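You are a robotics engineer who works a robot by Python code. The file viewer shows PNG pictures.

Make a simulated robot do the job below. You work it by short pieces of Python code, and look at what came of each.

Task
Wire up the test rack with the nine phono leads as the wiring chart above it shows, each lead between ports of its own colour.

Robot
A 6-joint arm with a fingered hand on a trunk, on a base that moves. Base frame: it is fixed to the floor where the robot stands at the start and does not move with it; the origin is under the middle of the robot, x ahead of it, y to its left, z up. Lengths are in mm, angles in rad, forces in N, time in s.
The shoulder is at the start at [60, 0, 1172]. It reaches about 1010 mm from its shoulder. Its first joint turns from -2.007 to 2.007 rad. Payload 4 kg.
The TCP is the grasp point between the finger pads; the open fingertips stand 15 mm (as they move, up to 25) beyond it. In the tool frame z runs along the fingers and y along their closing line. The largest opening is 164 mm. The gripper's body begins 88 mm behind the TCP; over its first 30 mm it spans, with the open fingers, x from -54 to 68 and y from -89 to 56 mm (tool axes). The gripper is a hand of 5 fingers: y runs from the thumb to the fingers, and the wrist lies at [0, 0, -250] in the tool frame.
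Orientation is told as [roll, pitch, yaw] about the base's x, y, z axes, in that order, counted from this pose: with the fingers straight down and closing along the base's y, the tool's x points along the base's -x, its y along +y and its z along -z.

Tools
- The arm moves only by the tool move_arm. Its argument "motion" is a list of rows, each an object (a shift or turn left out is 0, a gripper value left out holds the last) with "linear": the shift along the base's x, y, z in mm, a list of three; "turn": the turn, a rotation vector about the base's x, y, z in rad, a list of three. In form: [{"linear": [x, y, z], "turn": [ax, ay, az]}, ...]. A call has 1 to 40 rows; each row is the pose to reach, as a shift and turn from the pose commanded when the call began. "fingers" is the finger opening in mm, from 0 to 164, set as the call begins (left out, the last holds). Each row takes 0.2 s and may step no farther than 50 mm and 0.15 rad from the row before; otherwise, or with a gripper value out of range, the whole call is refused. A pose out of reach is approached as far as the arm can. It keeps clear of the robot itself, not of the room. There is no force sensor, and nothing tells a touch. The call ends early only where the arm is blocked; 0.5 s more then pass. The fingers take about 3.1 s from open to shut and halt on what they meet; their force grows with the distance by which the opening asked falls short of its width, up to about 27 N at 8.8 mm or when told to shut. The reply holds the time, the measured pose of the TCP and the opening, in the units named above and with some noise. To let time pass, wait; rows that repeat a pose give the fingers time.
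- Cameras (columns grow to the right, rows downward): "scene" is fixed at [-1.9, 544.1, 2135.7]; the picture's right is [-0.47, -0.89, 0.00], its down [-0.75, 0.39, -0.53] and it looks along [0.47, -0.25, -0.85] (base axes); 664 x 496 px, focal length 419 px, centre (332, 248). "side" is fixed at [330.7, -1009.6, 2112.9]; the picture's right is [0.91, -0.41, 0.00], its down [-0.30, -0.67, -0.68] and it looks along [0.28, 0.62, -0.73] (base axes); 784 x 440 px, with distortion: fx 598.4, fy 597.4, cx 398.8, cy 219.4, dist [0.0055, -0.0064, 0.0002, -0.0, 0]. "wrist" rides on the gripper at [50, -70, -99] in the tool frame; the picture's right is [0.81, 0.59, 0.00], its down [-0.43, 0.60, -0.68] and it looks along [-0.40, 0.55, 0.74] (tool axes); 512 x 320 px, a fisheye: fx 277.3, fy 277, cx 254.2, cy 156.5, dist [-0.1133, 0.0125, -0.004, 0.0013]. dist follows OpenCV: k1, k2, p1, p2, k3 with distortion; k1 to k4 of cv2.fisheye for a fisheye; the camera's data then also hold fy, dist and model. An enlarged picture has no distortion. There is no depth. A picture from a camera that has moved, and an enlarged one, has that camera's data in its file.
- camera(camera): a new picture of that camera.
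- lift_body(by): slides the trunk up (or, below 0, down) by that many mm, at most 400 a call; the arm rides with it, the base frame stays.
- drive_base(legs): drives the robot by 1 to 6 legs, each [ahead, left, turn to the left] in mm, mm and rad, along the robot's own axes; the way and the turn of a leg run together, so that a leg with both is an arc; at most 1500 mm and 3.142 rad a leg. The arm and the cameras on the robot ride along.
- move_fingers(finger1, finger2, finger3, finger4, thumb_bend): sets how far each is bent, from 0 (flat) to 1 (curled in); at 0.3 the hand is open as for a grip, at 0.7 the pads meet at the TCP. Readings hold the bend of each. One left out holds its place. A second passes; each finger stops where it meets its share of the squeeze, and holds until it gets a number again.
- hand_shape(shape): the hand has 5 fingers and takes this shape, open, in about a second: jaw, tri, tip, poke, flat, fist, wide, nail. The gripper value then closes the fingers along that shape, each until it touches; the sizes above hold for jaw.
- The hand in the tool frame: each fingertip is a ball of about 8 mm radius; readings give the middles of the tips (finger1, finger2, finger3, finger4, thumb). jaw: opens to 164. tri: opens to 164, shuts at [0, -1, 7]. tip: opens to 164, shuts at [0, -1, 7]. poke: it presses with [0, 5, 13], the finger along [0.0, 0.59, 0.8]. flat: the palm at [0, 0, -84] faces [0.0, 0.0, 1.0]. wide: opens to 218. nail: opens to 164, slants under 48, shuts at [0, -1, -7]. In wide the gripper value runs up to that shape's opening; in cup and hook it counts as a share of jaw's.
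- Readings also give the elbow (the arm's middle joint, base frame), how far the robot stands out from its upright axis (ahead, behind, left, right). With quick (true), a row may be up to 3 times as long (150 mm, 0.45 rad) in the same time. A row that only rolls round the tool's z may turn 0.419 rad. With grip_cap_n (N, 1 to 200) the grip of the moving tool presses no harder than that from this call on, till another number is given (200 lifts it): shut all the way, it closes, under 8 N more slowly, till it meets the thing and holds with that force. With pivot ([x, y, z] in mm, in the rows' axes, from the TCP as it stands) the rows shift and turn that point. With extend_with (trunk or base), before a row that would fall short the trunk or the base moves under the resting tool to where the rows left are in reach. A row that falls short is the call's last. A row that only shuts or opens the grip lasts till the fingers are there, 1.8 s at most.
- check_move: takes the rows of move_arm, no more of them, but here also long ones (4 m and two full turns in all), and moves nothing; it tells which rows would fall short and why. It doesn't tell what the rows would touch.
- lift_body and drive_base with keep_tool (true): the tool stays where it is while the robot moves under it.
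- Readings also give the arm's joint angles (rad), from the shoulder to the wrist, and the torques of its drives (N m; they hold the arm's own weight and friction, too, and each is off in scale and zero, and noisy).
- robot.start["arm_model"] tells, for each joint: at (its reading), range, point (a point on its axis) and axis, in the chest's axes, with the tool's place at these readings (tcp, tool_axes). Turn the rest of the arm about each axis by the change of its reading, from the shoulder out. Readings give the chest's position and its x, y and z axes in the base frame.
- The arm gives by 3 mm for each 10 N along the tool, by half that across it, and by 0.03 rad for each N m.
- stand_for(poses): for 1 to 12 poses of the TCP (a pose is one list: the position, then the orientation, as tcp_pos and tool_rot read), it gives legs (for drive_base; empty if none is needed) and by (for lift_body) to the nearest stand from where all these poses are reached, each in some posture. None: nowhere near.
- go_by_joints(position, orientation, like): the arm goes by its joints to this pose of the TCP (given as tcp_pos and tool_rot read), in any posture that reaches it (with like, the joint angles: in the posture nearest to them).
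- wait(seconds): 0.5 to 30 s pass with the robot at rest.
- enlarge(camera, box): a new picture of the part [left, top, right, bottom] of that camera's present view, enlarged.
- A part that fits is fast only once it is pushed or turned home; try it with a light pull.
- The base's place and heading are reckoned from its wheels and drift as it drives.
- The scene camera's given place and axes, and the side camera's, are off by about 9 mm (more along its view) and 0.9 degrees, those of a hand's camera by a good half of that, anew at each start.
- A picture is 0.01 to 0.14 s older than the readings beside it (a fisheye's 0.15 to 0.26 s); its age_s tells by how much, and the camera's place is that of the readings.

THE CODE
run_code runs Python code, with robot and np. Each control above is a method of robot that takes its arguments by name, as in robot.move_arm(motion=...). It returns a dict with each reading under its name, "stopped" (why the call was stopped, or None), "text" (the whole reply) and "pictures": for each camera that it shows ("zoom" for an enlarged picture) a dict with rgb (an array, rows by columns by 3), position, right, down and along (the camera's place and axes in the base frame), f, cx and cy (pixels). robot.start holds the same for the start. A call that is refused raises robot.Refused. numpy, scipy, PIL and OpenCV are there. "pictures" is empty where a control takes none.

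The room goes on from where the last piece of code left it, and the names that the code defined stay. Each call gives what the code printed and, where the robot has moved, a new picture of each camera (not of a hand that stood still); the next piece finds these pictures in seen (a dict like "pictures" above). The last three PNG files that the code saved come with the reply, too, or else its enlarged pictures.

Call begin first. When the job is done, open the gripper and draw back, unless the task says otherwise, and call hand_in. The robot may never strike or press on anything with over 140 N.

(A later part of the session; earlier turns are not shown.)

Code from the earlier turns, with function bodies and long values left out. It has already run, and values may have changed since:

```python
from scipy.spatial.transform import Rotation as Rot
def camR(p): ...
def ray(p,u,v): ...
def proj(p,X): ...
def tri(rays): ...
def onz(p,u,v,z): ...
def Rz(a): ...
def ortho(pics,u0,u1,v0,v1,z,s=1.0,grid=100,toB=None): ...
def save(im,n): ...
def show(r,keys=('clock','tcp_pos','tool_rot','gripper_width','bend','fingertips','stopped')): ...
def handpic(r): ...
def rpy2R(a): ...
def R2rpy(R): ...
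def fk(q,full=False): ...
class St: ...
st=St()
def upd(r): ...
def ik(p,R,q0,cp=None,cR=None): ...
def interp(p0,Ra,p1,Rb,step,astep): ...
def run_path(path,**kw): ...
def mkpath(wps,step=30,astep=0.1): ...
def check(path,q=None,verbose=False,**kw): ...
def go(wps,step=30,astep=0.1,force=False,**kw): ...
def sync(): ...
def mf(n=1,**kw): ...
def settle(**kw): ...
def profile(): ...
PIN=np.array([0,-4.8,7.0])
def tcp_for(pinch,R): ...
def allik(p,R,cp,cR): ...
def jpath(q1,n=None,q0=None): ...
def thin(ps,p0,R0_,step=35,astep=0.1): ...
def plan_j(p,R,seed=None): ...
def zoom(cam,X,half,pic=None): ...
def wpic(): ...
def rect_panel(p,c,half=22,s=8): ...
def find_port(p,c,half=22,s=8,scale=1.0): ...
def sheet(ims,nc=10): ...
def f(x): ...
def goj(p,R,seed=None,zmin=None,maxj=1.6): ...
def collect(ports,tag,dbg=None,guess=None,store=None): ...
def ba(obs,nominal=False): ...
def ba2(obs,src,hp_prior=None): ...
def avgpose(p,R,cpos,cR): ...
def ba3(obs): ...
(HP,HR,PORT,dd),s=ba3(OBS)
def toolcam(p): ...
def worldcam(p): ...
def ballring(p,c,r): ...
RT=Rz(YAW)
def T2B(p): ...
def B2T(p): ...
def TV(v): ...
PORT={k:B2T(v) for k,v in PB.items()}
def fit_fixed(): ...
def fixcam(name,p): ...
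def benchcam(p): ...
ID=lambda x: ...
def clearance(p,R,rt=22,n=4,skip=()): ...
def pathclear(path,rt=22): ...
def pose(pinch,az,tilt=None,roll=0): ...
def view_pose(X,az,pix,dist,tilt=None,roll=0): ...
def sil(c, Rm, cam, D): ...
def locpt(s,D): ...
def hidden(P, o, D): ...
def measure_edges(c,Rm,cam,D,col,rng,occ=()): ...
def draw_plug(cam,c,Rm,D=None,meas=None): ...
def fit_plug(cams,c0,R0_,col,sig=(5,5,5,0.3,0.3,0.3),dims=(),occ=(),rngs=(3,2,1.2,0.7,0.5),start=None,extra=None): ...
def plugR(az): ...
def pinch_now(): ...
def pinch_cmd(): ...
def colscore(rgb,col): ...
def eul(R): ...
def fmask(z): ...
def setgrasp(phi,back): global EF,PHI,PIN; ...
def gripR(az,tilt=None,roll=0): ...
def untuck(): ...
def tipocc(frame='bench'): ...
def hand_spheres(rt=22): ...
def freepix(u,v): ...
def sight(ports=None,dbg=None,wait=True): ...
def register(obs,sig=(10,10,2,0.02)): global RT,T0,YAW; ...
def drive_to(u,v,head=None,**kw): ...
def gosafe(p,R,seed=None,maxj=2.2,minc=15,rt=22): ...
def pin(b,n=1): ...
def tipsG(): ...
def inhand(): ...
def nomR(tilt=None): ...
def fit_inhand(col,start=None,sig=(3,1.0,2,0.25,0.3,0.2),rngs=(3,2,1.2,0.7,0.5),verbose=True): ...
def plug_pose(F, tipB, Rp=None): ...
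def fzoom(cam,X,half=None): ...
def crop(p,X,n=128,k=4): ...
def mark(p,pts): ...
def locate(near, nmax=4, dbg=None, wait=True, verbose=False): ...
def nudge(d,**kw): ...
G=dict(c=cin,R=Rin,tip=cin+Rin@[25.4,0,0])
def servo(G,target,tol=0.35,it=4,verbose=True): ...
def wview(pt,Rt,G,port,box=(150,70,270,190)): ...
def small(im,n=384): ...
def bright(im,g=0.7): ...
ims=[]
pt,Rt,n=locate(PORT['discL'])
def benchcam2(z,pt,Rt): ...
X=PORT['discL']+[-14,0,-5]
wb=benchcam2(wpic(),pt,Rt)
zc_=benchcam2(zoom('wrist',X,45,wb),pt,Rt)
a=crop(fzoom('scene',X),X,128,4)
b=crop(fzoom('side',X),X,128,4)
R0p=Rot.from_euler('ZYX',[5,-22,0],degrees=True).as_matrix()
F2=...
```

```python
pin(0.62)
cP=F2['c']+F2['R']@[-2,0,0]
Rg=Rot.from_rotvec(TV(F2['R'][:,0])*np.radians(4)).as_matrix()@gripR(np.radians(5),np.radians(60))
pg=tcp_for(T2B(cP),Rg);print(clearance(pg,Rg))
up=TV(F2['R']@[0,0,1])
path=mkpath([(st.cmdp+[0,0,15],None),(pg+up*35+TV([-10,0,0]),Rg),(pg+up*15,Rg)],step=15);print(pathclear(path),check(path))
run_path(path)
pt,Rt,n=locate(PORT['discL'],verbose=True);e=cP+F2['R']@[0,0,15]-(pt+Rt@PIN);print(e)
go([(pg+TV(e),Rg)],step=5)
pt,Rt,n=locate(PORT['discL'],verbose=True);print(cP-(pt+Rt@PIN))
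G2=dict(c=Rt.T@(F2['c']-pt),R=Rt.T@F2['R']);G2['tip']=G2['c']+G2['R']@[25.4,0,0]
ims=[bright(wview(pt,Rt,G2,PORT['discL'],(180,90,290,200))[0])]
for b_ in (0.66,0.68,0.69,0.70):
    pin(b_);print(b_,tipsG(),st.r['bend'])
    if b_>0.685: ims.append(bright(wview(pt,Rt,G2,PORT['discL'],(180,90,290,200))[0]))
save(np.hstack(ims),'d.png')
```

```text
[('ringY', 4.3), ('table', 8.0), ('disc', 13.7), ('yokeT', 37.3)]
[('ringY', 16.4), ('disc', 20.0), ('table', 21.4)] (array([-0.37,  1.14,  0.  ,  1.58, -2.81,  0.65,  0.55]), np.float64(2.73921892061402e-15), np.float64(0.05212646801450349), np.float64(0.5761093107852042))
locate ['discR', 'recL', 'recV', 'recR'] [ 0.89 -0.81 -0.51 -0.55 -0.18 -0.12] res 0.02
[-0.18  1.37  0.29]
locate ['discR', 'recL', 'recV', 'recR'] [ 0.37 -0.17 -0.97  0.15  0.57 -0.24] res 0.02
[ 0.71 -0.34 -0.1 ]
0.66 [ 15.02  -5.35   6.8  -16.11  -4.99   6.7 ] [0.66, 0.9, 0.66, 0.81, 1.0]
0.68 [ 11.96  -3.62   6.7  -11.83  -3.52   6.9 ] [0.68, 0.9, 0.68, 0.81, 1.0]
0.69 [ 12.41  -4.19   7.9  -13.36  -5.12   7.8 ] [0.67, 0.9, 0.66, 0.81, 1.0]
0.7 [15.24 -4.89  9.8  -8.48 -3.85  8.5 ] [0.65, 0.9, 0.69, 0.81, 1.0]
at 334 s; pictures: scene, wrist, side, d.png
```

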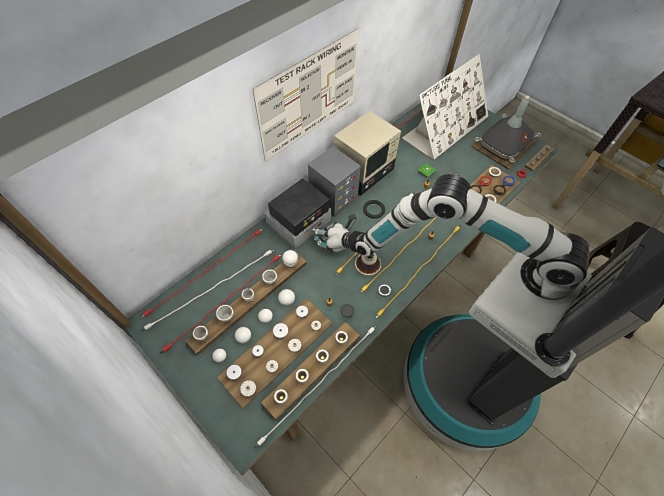

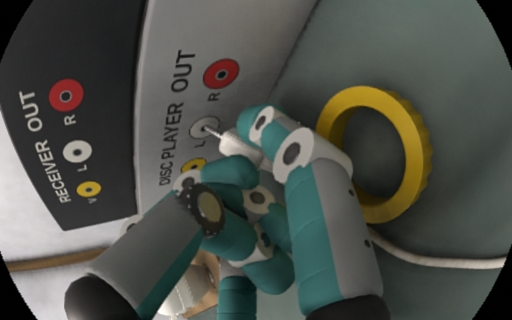

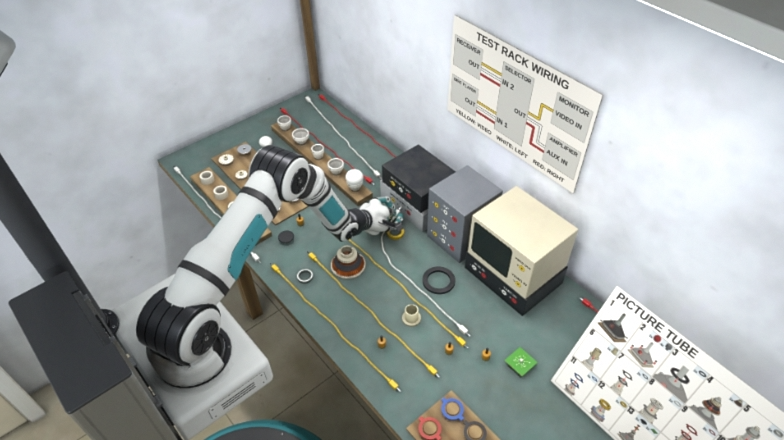

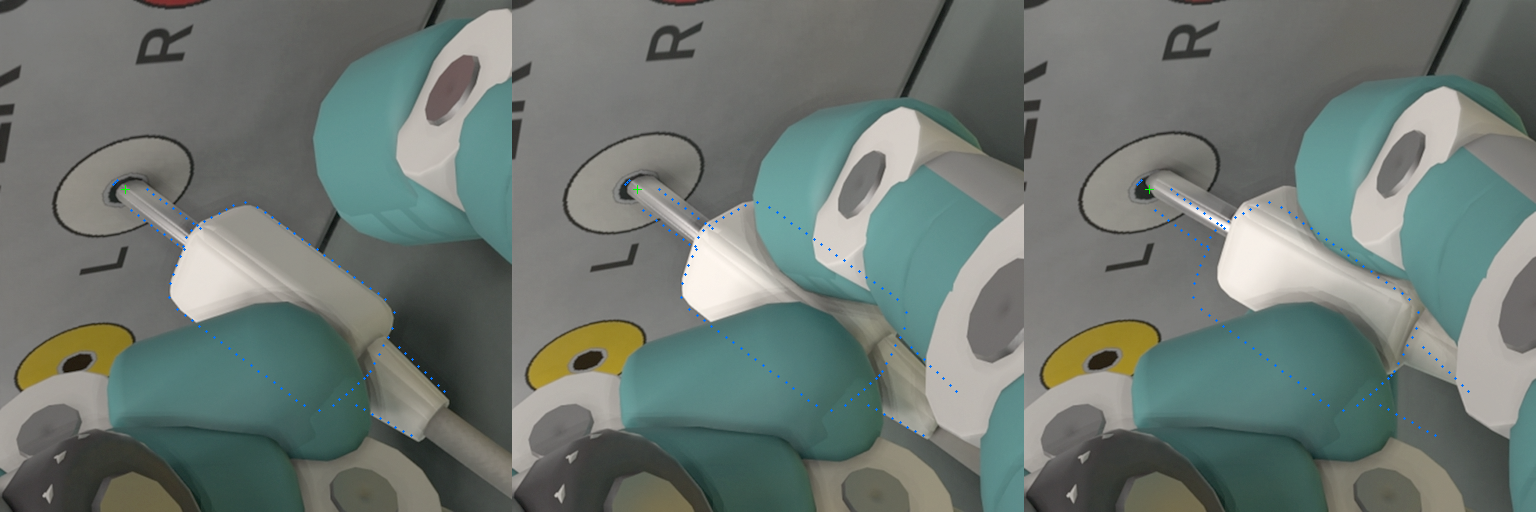

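```python
nudge([-8,0,4],step=4)
Rl=gripR(np.radians(0),np.radians(40))
go([(tcp_for(T2B([800,-98,805]),Rl),Rl)],step=8,astep=0.04);print(st.q,tipsG())
upd(robot.wait(seconds=0.5))
F=fit_inhand('W',sig=(3,1.5,3,0.25,0.3,0.2))
save(bright(F['img']),'d.png')
```

```text
[-0.41  1.03  0.    1.53 -1.81  0.27 -0.36] [14.81 -7.18  9.1  -7.84 -2.96  8.  ]
in hand: centre-PIN [ 2.34 -3.44 -2.6 ] yaw,pitch(down+),roll [-2.83  4.36  8.44] n 38 33 sd [0.44 0.57 0.65 3.04 2.8  2.25]
at 338 s; pictures: scene, wrist, side, d.png
```

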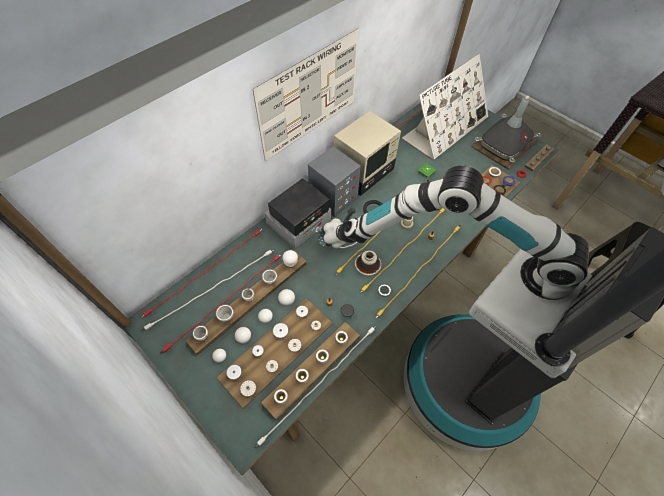

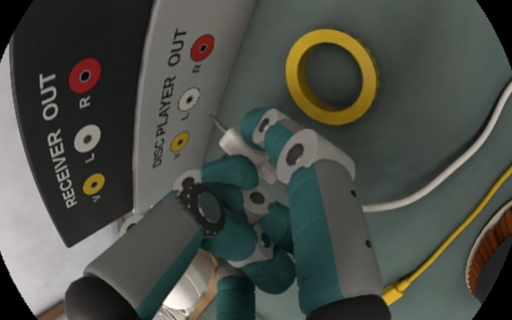

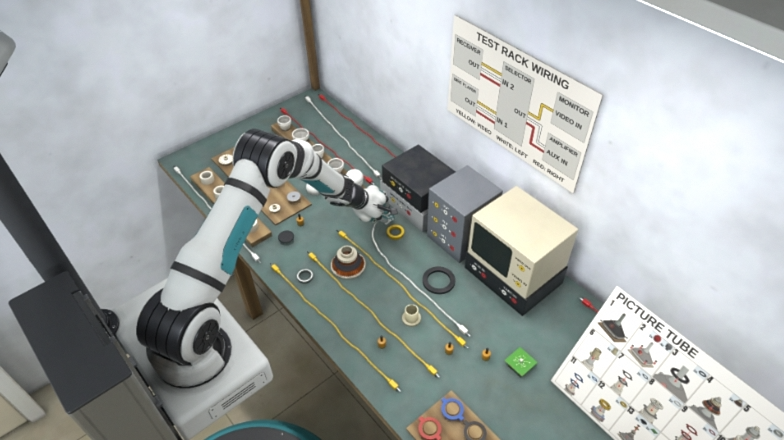

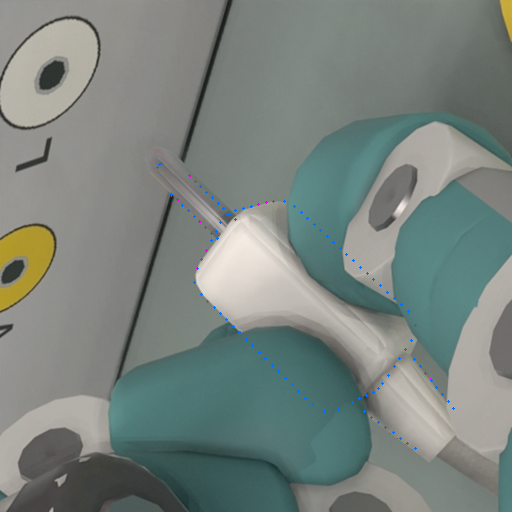

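```python
def cam2tool(q,pt,Rt):
    o=dict(q);o.pop('_f',None);o['position']=Rt.T@(np.array(q['position'])-pt);o['right'],o['down'],o['along']=(Rt.T@camR(q)).T;return o
def bench_pose():
    w=wpic();pt,Rt=avgpose(st.p,st.R,np.array(w['position']),camR(w));return B2T(pt),RT.T@Rt
def fit_inhand2(col,prev=None,fixed=('scene','side'),sig=(3,2,3,0.25,0.3,0.2),rngs=(3,2,1.2,0.7,0.5)):
    upd(robot.wait(seconds=0.5));pt,Rt=bench_pose()
    tc=toolcam(inhand());Rn=nomR();mid=0.5*(st.tips[0]+st.tips[2]);c0=mid+Rn@np.array([3,0,-3])
    X=pt+Rt@(c0+Rn@[8,0,0]);cams=[tc]+[cam2tool(crop(fzoom(k,X),X,128,4),pt,Rt) for k in fixed]
    S=hand_spheres(13);occ=tipocc('tool')+[(s[:3],s[3]+1.5) for s in S if s[2]<-8 and s[2]>-140 and np.linalg.norm(s[:3]-HP)>45]
    best=None
    for s0 in ([np.zeros(6),np.r_[0,0,0,0,0.2,0],np.r_[0,0,0,0,-0.2,0]] if prev is None else [np.r_[Rn.T@(prev['c']-c0),Rot.from_matrix(Rn.T@prev['R']).as_rotvec()]]):
        F=fit_plug(cams,c0,Rn,col,sig=sig,occ=occ,rngs=rngs,start=s0)
        if best is None or F['good']>best['good']: best=F
    F=best;F['cams']=cams;F['img']=np.hstack([bright(draw_plug(c_,F['c'],F['R'],meas=m)) for c_,m in zip(cams,F['M'])]);F['tip']=F['c']+F['R']@[25.4,0,0]
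    print('in hand: centre-PIN',Rn.T@(F['c']-PIN),'tip',Rn.T@(F['tip']-PIN),'yaw,pitch(down+),roll',eul(Rn.T@F['R']),'n',[len(m) for m in F['M']],F['good'],'sd',np.sqrt(np.diag(F['cov']))*[1,1,1,57,57,57])
    return F
goj(*pose((765,-105,820),np.radians(40)));print(st.q,tipsG())
F=fit_inhand2('W',F);save(F['img'],'d.png')
```

```text
[-0.23  0.93  0.    1.66 -1.36 -0.28 -1.53] [13.44 -7.54  9.1  -8.26 -1.67  7.5 ]
in hand: centre-PIN [ 2.56 -2.38 -3.69] tip [27.52 -6.68 -5.59] yaw,pitch(down+),roll [-9.77  4.28  9.59] n [32, 9, 0] 37 sd [0.05 0.05 0.06 2.57 0.37 0.25]
at 341 s; pictures: scene, wrist, side, d.png
```

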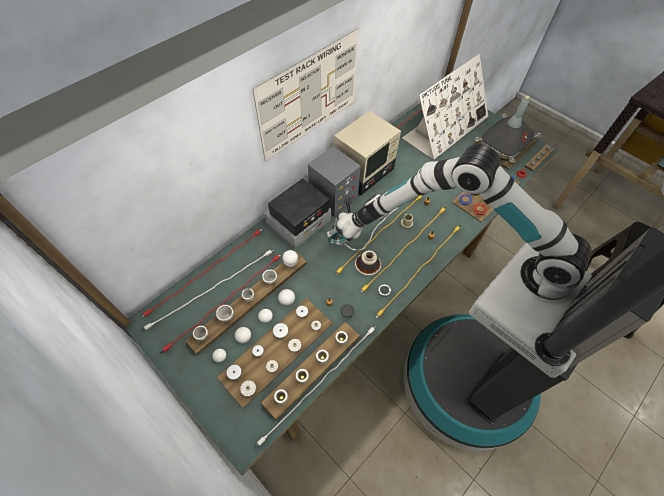

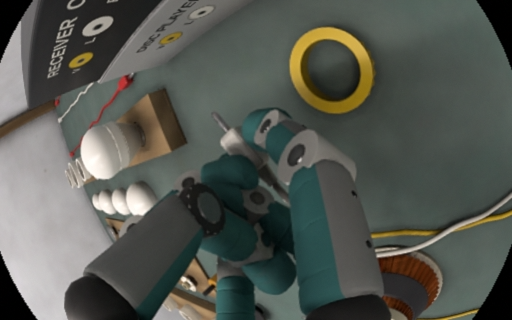

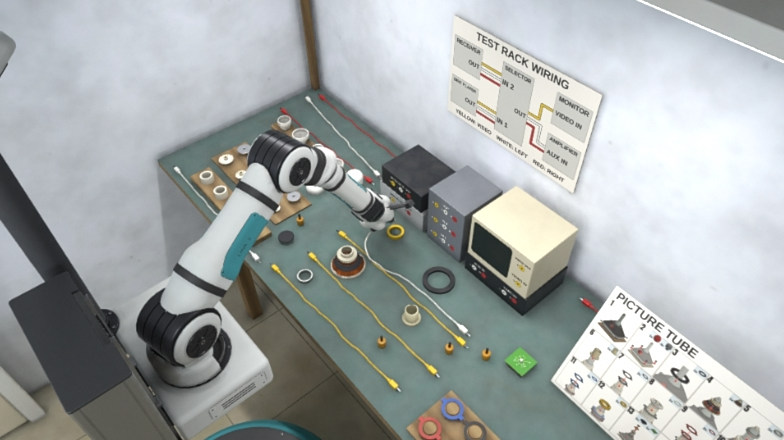

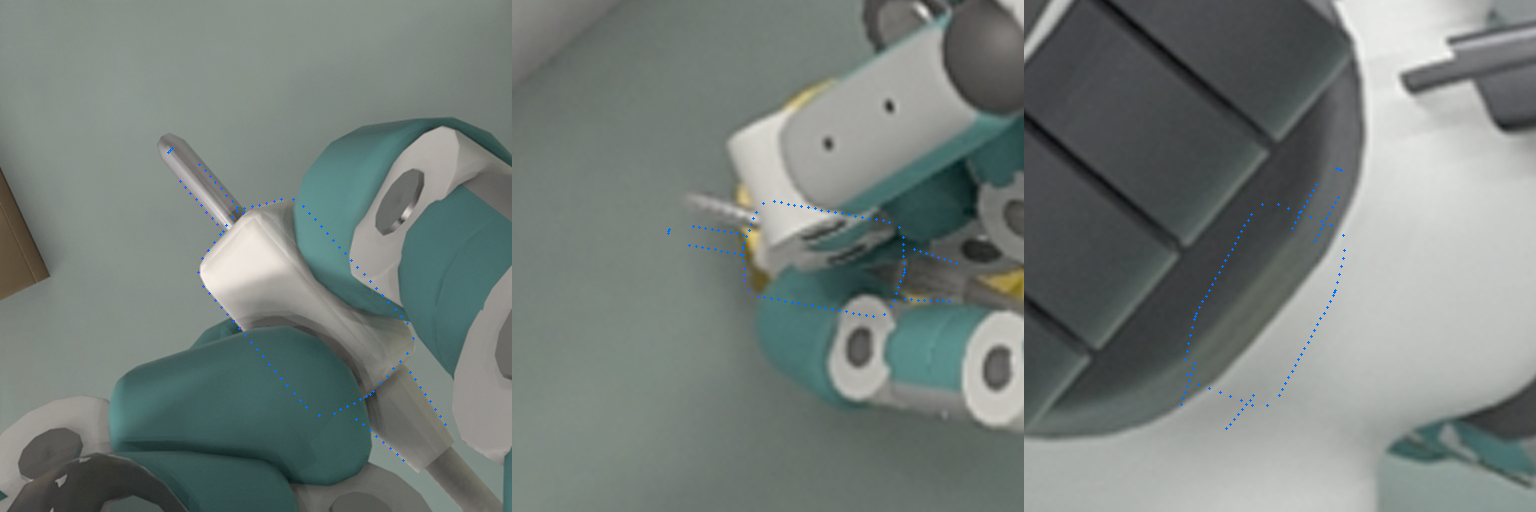

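```python
tp,e=tri([ray(F['cams'][0],165,137),ray(F['cams'][1],173,198)]);print(nomR().T@(tp-PIN),e)
pin(0.692);print(tipsG());upd(robot.wait(seconds=1));print(tipsG())
nudge([20,0,0])
F=fit_inhand2('W',F,fixed=('scene',));save(F['img'],'d.png')
```

```text
[ 25.51 -10.92  -1.7 ] [0.4703053794826272, 0.47030537948259626]
[  8.56   1.57   5.   -13.44  -6.42   7.1 ]
[  8.56   1.57   5.   -13.44  -6.92   6.8 ]
in hand: centre-PIN [2.58 2.34 0.57] tip [27.01 -4.1  -1.98] yaw,pitch(down+),roll [-14.77   5.75  26.4 ] n [4, 32] 33 sd [0.05 0.06 0.08 2.42 0.4  0.2 ]
at 345 s; pictures: scene, wrist, side, d.png
```

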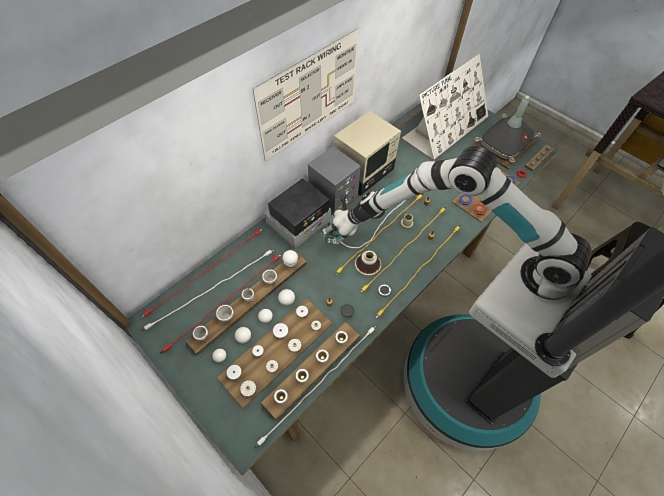

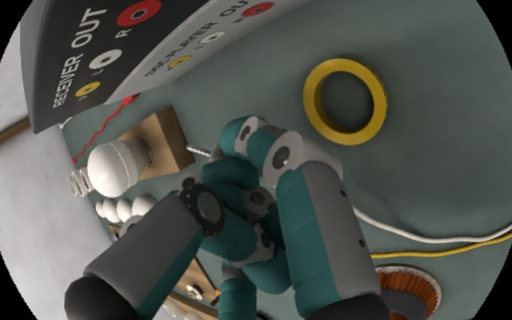

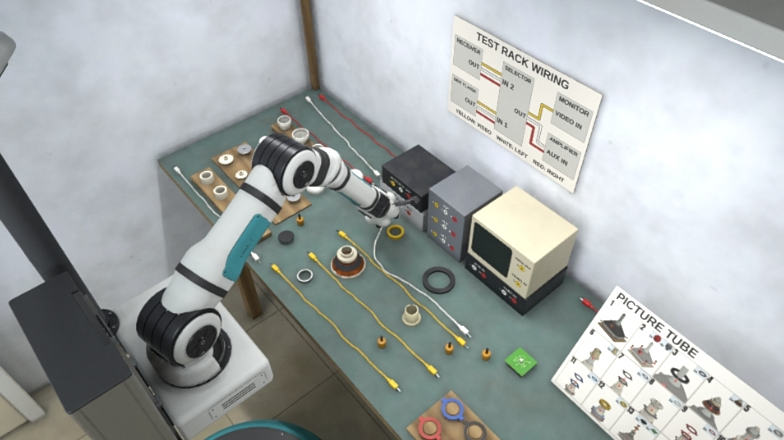

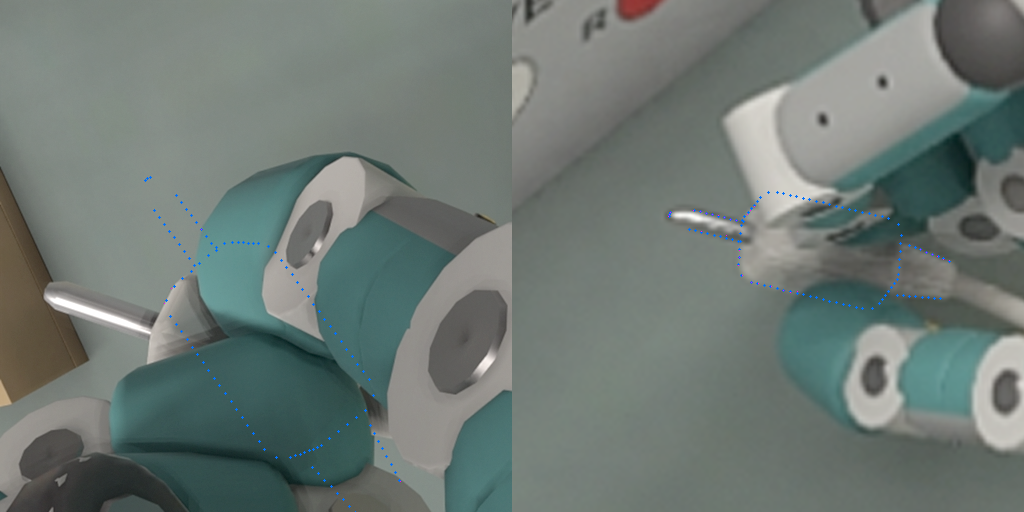

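```python
go([pose((745,-70,800),np.radians(45))],step=12)
go([pose((745,-60,774),np.radians(45))],step=6)
pin(0.62);print(tipsG())
go([pose((745,-60,800),np.radians(45))],step=10)
go([pose((720,-90,900),np.radians(45))])
settle(finger1=0.45,finger3=0.45);settle(finger4=0.45);settle(finger2=0.45)
settle(finger1=1.0);settle(finger4=1.0);upd(robot.wait(seconds=2));show(st.r)
settle(finger2=0.56,finger3=0.56);show(st.r)
z=robot.enlarge(camera='wrist',box=[130,70,330,250])
```

```text
[ 22.74  -6.64   5.8  -23.5   -8.02   7.2 ]
{'clock': 367.7, 'tcp_pos': [712.8, 117.6, 909.1], 'tool_rot': [-0.562, -0.368, 2.129], 'gripper_width': 19.3, 'bend': [0.91, 0.45, 0.45, 0.79, 1.0], 'fingertips': [[-13.0, 5.1, -31.4], [34.6, 47.9, 5.9], [-34.6, 48.1, 6.7], [-1.5, 1.1, -13.9], [-0.1, 31.1, -49.2]], 'stopped': None}
{'clock': 369.3, 'tcp_pos': [712.8, 117.6, 909.1], 'tool_rot': [-0.561, -0.369, 2.129], 'gripper_width': 18.7, 'bend': [0.91, 0.56, 0.56, 0.79, 1.0], 'fingertips': [[-13.5, 5.4, -31.6], [21.2, 29.5, 5.8], [-21.9, 29.9, 6.9], [-1.5, 1.1, -13.9], [0.1, 30.2, -47.7]], 'stopped': None}
at 369 s; pictures: scene, wrist, side, 789_zoom.png
```

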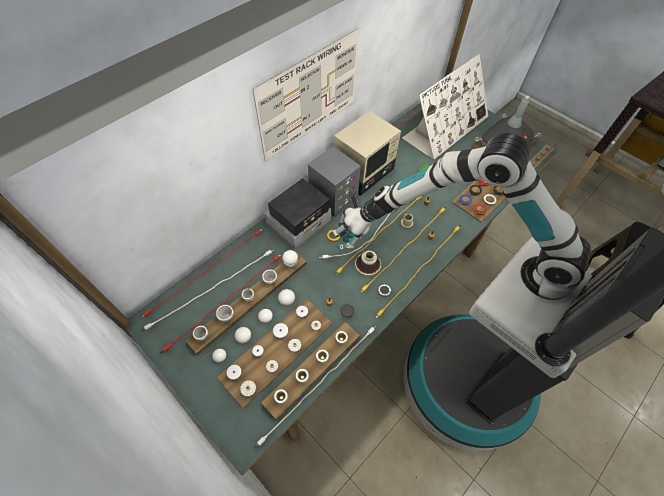

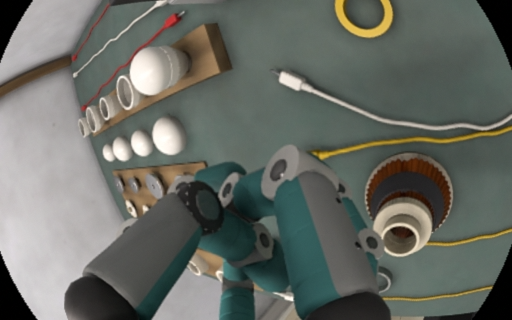

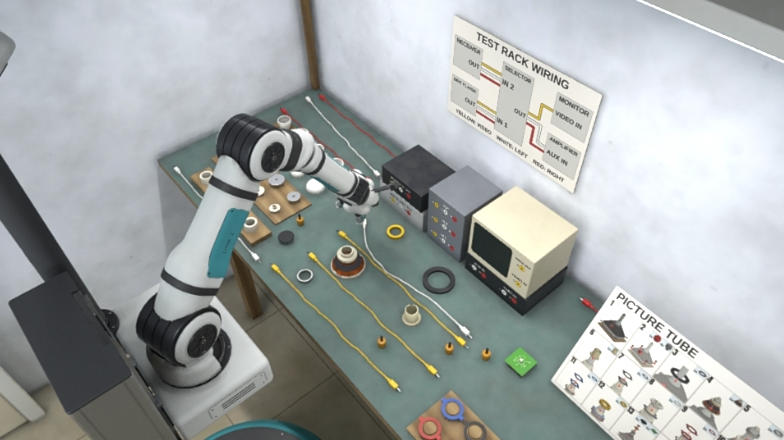

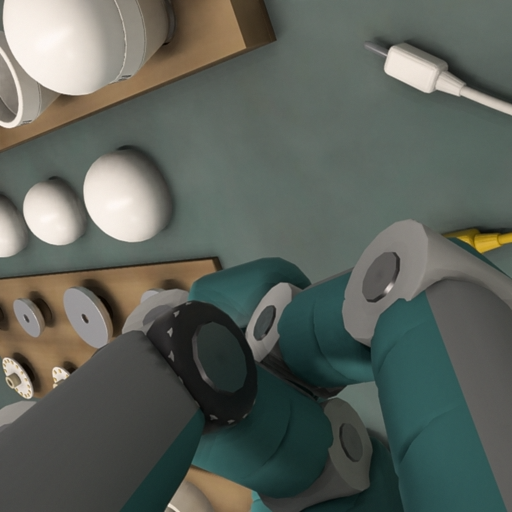

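```python
for b_ in (0.6,0.62,0.64,0.66,0.68,0.70,0.72):
    r=mf(finger2=b_,finger3=b_);print(b_,r['bend'],st.tips[[1,2]].ravel())
z=robot.enlarge(camera='wrist',box=[180,100,310,230])
settle(finger2=0.56,finger3=0.56);show(st.r)
```

```text
0.6 [0.91, 0.6, 0.6, 0.79, 1.0] [ 16.8  23.8   5.4 -17.2  23.    6.4]
0.62 [0.91, 0.62, 0.62, 0.79, 1.0] [ 15.   19.9   6.  -14.5  19.9   7.4]
0.64 [0.91, 0.64, 0.64, 0.79, 1.0] [ 12.   17.    6.9 -11.7  17.3   7. ]
0.66 [0.91, 0.66, 0.66, 0.79, 1.0] [ 9.8 13.4  6.7 -9.9 12.9  7.1]
0.68 [0.91, 0.68, 0.68, 0.79, 1.0] [ 7.1 10.   7.3 -7.2 10.   7.4]
0.7 [0.91, 0.69, 0.68, 0.79, 1.0] [ 6.5  7.1  7.6 -6.6  7.5  7.7]
0.72 [0.91, 0.71, 0.71, 0.79, 1.0] [ 6.3  4.4  4.9 -5.7  3.9  6. ]
{'clock': 378.4, 'tcp_pos': [712.8, 117.6, 909.1], 'tool_rot': [-0.561, -0.369, 2.129], 'gripper_width': 19.7, 'bend': [0.91, 0.56, 0.56, 0.79, 1.0], 'fingertips': [[-14.9, 4.6, -30.5], [22.3, 28.9, 6.6], [-21.6, 29.8, 7.9], [-1.5, 1.1, -13.9], [-0.3, 31.7, -48.8]], 'stopped': None}
at 378 s; pictures: scene, wrist, side, 798_zoom.png
```

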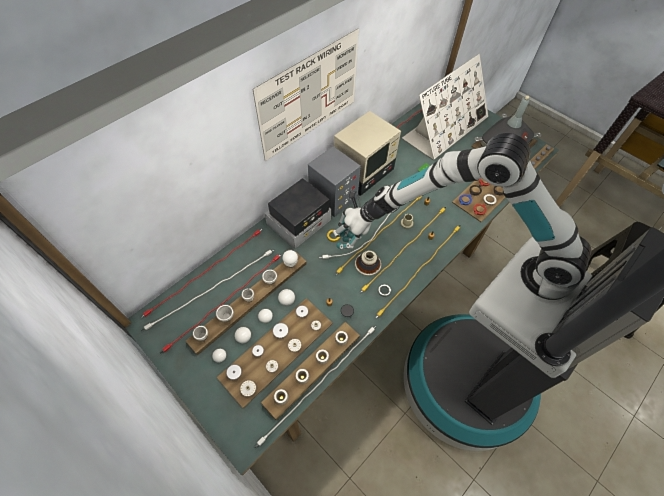

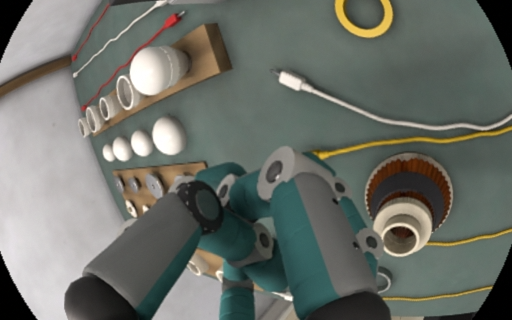

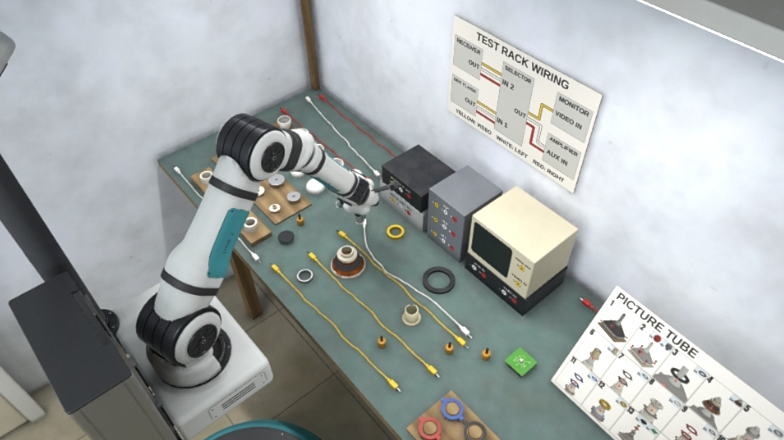

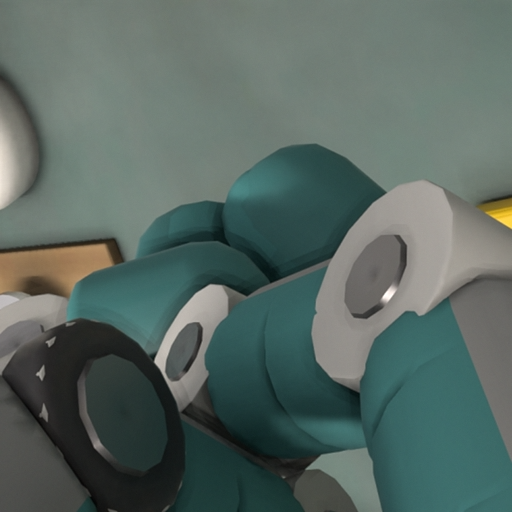

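```python
upd(robot.wait(seconds=0.5));wb=benchcam(wpic())
a_=onz(wb,273,71,766);b_=onz(wb,313,90,766);c=(a_+b_)/2;az=np.arctan2(*(a_-b_)[[1,0]]);print(c,np.degrees(az))
c1=benchcam(zoom('wrist',c,36,wb));c2=crop(fzoom('scene',c),c);c3=crop(fzoom('side',c),c)
for cams in ([c1,c2],):
    F=fit_plug(cams,c,Rz(az),'W',sig=(8,8,5,0.02,0.02,0.3),rngs=(5,3,2,1.2,0.7,0.5),dims=())
    print(F['c'],eul(F['R']),F['n'],F['good'])
ims=[draw_plug(k,F['c'],F['R']) for k in (c1,c2,c3)];save(np.hstack(ims),'d.png')
for nm,X,a0,col in [('Y2L',(547,-62,766),90,'Y'),('Y3L',(441,-29,766),90,'Y'),('Y3R',(465,-525,766),-90,'Y'),('Y1R',(676,-548,766),-90,'Y'),('R2R',(873,80,766),-90,'R')]:
    X=np.array(X,float);cs_=[crop(fzoom(k,X),X) for k in ('scene','side')]
    F3=fit_plug(cs_,X,Rz(np.radians(a0)),col,sig=(8,8,5,0.02,0.02,0.3),rngs=(5,3,2,1.2,0.7,0.5));print(nm,F3['c'],eul(F3['R']),[len(m) for m in F3['M']],F3['good'])
```

```text
[744.2  -55.43 766.  ] 52.49404087376771
[743.89 -54.88 765.64] [52.76  0.12 -1.62] 160 124
Y2L [547.03 -61.82 765.02] [91.81 -0.29  1.19] [80, 81] 118
Y3L [441.95 -28.32 765.3 ] [91.78  0.66  0.96] [73, 79] 94
Y3R [ 464.98 -523.33  765.7 ] [-88.     0.37  -3.54] [72, 85] 112
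Y1R [ 674.15 -545.43  766.09] [-89.73   0.28  -3.2 ] [38, 86] 86
R2R [871.12  81.76 766.49] [-88.95  -0.55   1.13] [85, 21] 85
at 379 s; pictures: scene, wrist, side, d.png
```

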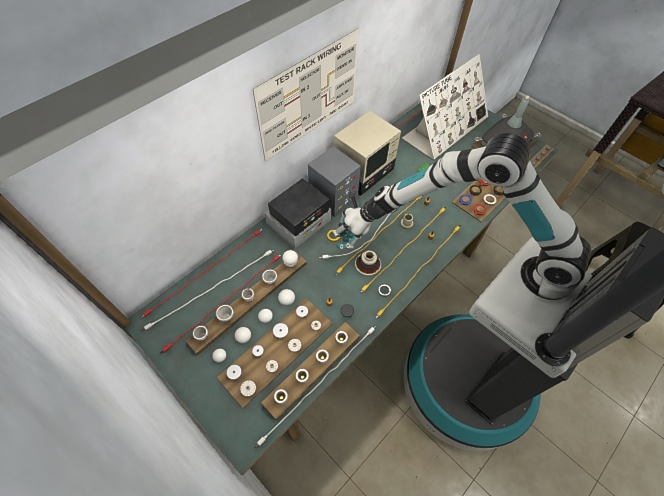

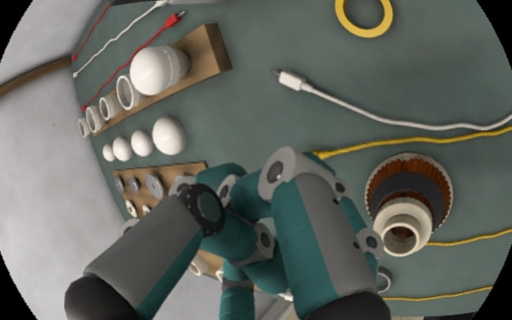

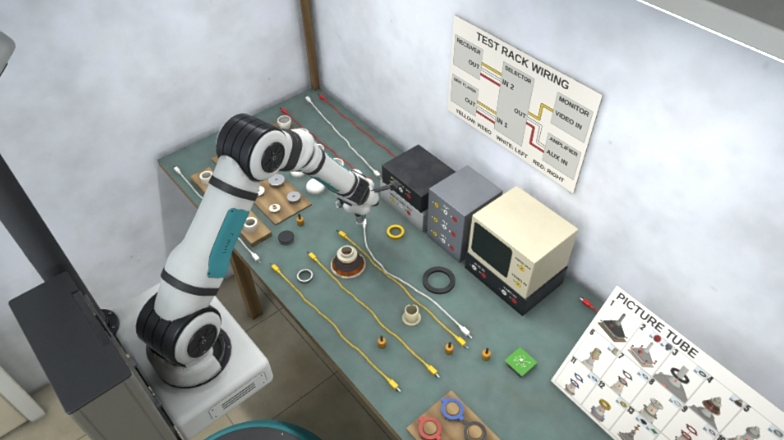

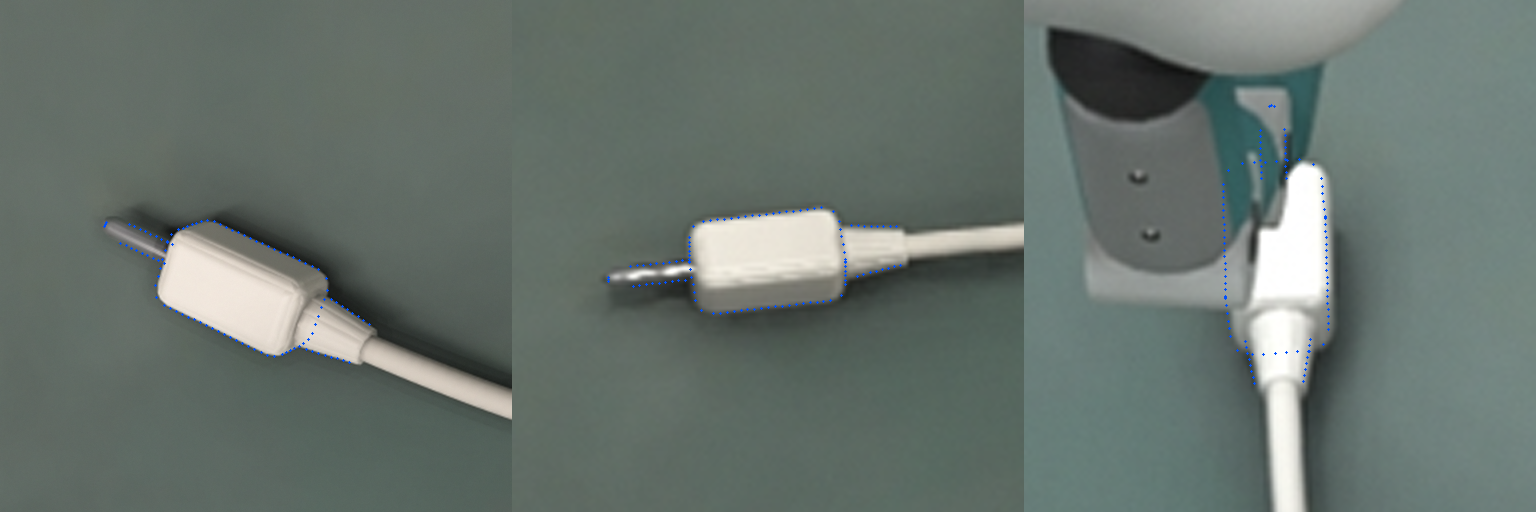

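```python
setgrasp(np.radians(-90),17.5);TILT=np.radians(45)
def hand_spheres(rt=22):
    S=[]
    def chain(pts,phi):
        c,s=np.cos(np.radians(phi)),np.sin(np.radians(phi))
        for (a,b) in zip(pts[:-1],pts[1:]):
            for t in np.linspace(0,1,4):
                r,z,rad=np.array(a)*(1-t)+np.array(b)*t;S.append([r*c,r*s,z,rad])
    for phi in (54,126): chain([(rt,7,8.5),(rt+14,-9,9),(46+(rt-15)*0.6,-43,11),(47,-93,11)],phi)
    chain([(0,-13,9.5),(20,-17,9),(42,-42,11),(47,-93,11)],198)
    chain([(-14,-31,9.5),(9,-27,9),(36,-42,11),(47,-93,11)],-18)
    chain([(-30,-48,10),(-5,-40,10),(22,-46,12),(47,-93,11)],270)
    for a in range(0,360,30):
        for z in (-105,-120): S.append([40*np.cos(np.radians(a)),40*np.sin(np.radians(a)),z,17])
    for z,r in ((-150,36),(-180,38),(-215,45),(-250,52)): S.append([0,0,z,r])
    S.append([60,-76,-104,19]);S.append([48,-60,-120,12])
    return np.array(S,float)
def pin(b): return mf(finger2=b,finger3=b)
def tipsG(): return np.array([[-t[0],-t[1],t[2]] for t in st.tips[[2,1]]]).ravel()*[-1,1,1,-1,1,1]
def inhand(): return robot.enlarge(camera='wrist',box=[195,100,305,210])['pictures']['zoom']
c=F['c'].copy();az=np.radians(eul(F['R'])[0]);d=np.array([np.cos(az),np.sin(az),0]);print(c,az)
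pin(0.605)
print(clearance(*pose(c+[0,0,4],az)))
gosafe(*pose(c-3*d+[0,0,50],az));print(st.q)
go([pose(c-3*d+[0,0,20],az)]);go([pose(c-3*d+[0,0,8],az)],step=6);print(tipsG())
ims=[inhand()['rgb']]
pin(0.625);print(tipsG())
go([pose(c-3*d+[0,0,4.5],az)],step=6);print(tipsG())
for b_ in (0.64,0.655,0.67):
    pin(b_);print(b_,tipsG());ims.append(inhand()['rgb'])
X=c+[0,0,5]
save(np.vstack([np.hstack([small(i) for i in ims]),np.hstack([small(crop(fzoom(k,X),X,170,3)['rgb']) for k in('scene','side','scene','side')])]),'d.png')
```

```text
[743.89 -54.88 765.64] 0.9209186614376599
[('table', 0.9), ('ringY', 29.8), ('yokeT', 30.8), ('yokeM', 34.5)]
[-0.25  0.96  0.    1.65 -1.29 -0.47 -2.39]
[-16.6 -22.4   7.   16.7 -22.6   5.8]
[-15.1 -19.8   7.4  15.7 -19.9   5.7]
[-15.1 -19.8   7.4  15.7 -19.9   5.7]
0.64 [-11.3 -14.1   6.7  12.1 -13.4   7.6]
0.655 [-14.6 -17.9   7.8  10.8 -17.4   7.4]
0.67 [-11.  -18.9  11.6  11.3 -12.5   7. ]
at 388 s; pictures: scene, wrist, side, d.png
```

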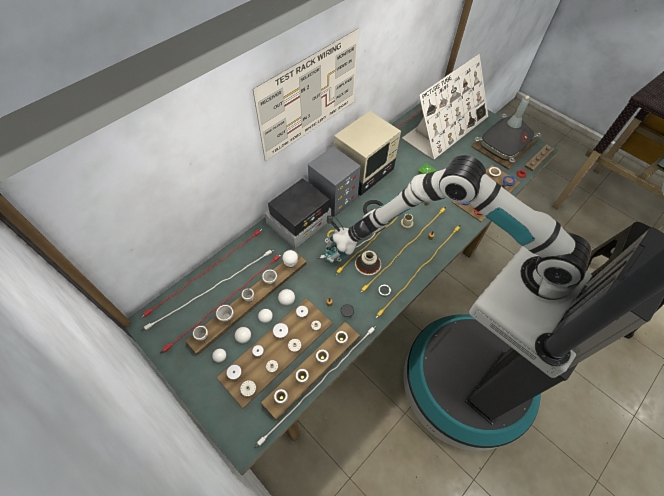

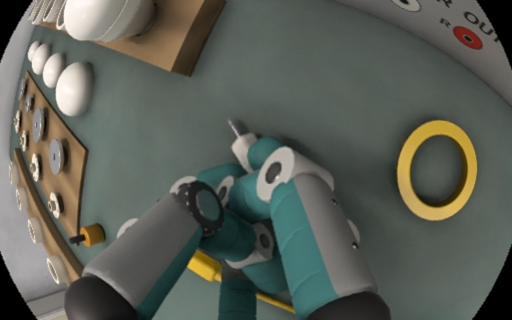

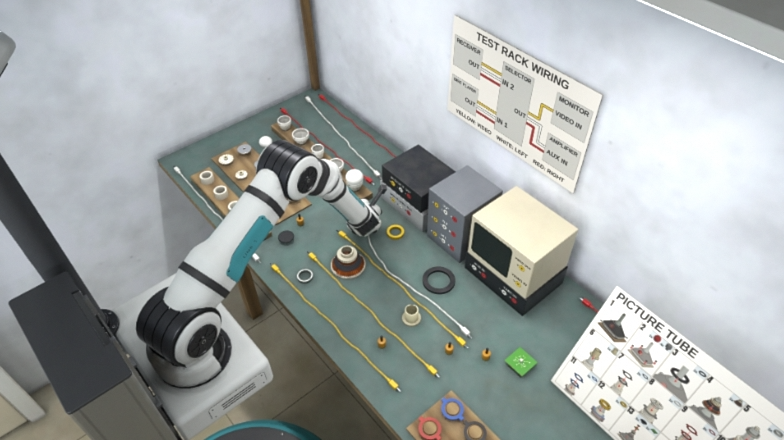

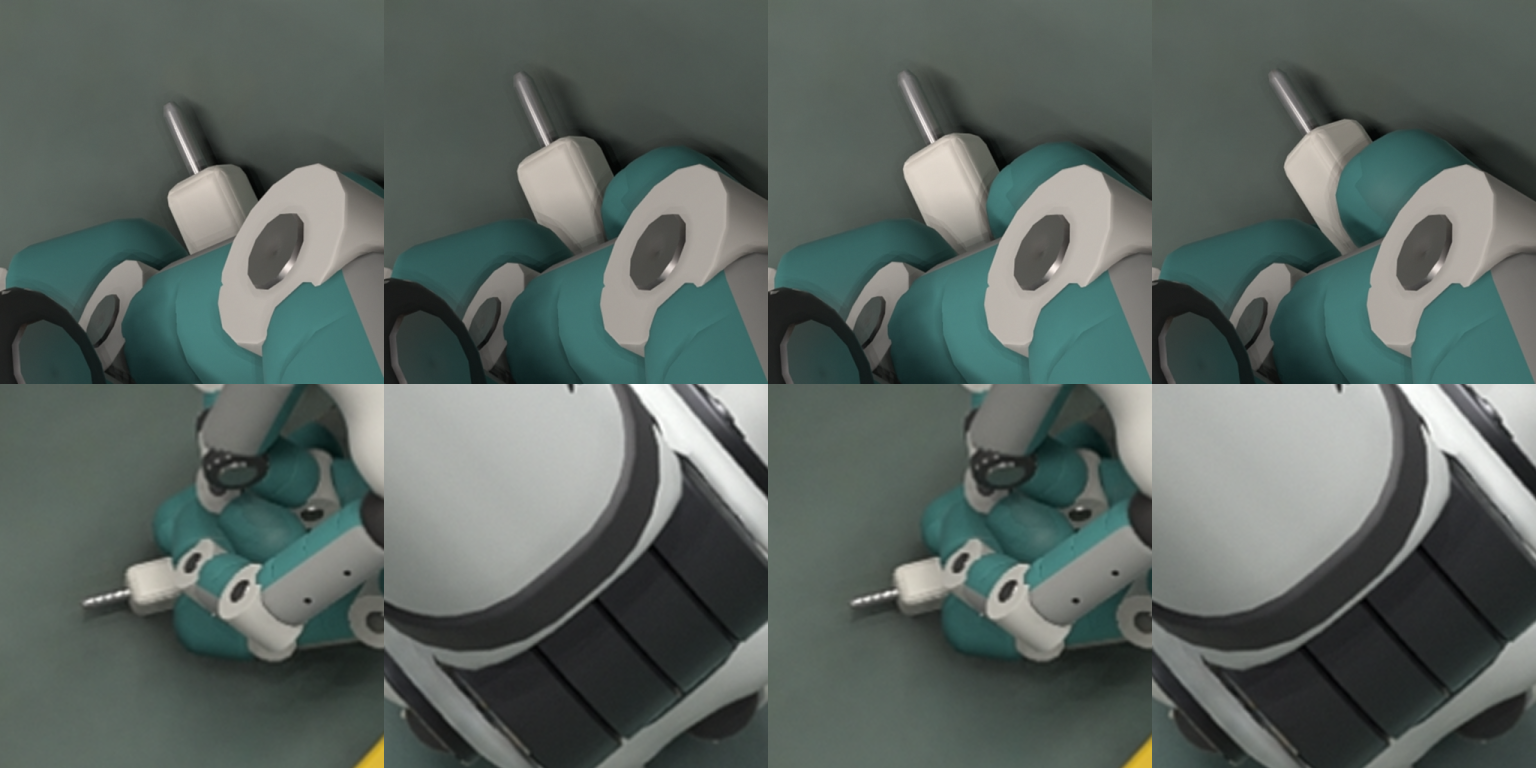

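```python
ims=[]
for i in range(4):
    upd(robot.wait(seconds=0.53));print(tipsG(),st.r['bend']);ims.append(small(inhand()['rgb']))
go([pose(c-3*d+[0,0,10],az)],step=4);go([pose(c-3*d+[0,0,30],az)],step=10)
for i in range(4):
    upd(robot.wait(seconds=0.53));print(tipsG(),st.r['bend']);ims.append(small(inhand()['rgb']))
save(sheet(ims,4),'d.png')
```

```text
[-13.2 -16.8  12.2   9.1 -17.9  10.3] [0.92, 0.63, 0.62, 0.8, 1.0]
[-13.2 -16.8  12.2   9.1 -17.9  10.3] [0.92, 0.63, 0.62, 0.8, 1.0]
[-13.2 -16.8  12.2   9.1 -17.9  10.3] [0.92, 0.63, 0.62, 0.8, 1.0]
[-13.2 -16.8  12.2   9.1 -17.9  10.3] [0.92, 0.63, 0.62, 0.8, 1.0]
[-14.1 -16.9  10.6   7.8 -18.3  10.4] [0.92, 0.63, 0.61, 0.8, 1.0]
[-14.1 -16.9  10.6   7.8 -18.3  10.4] [0.92, 0.63, 0.61, 0.8, 1.0]
[-14.1 -16.9  10.6   7.8 -18.3  10.4] [0.92, 0.63, 0.61, 0.8, 1.0]
[-14.1 -16.9  10.6   7.8 -18.3  10.4] [0.92, 0.63, 0.61, 0.8, 1.0]
at 394 s; pictures: scene, wrist, side, d.png
```

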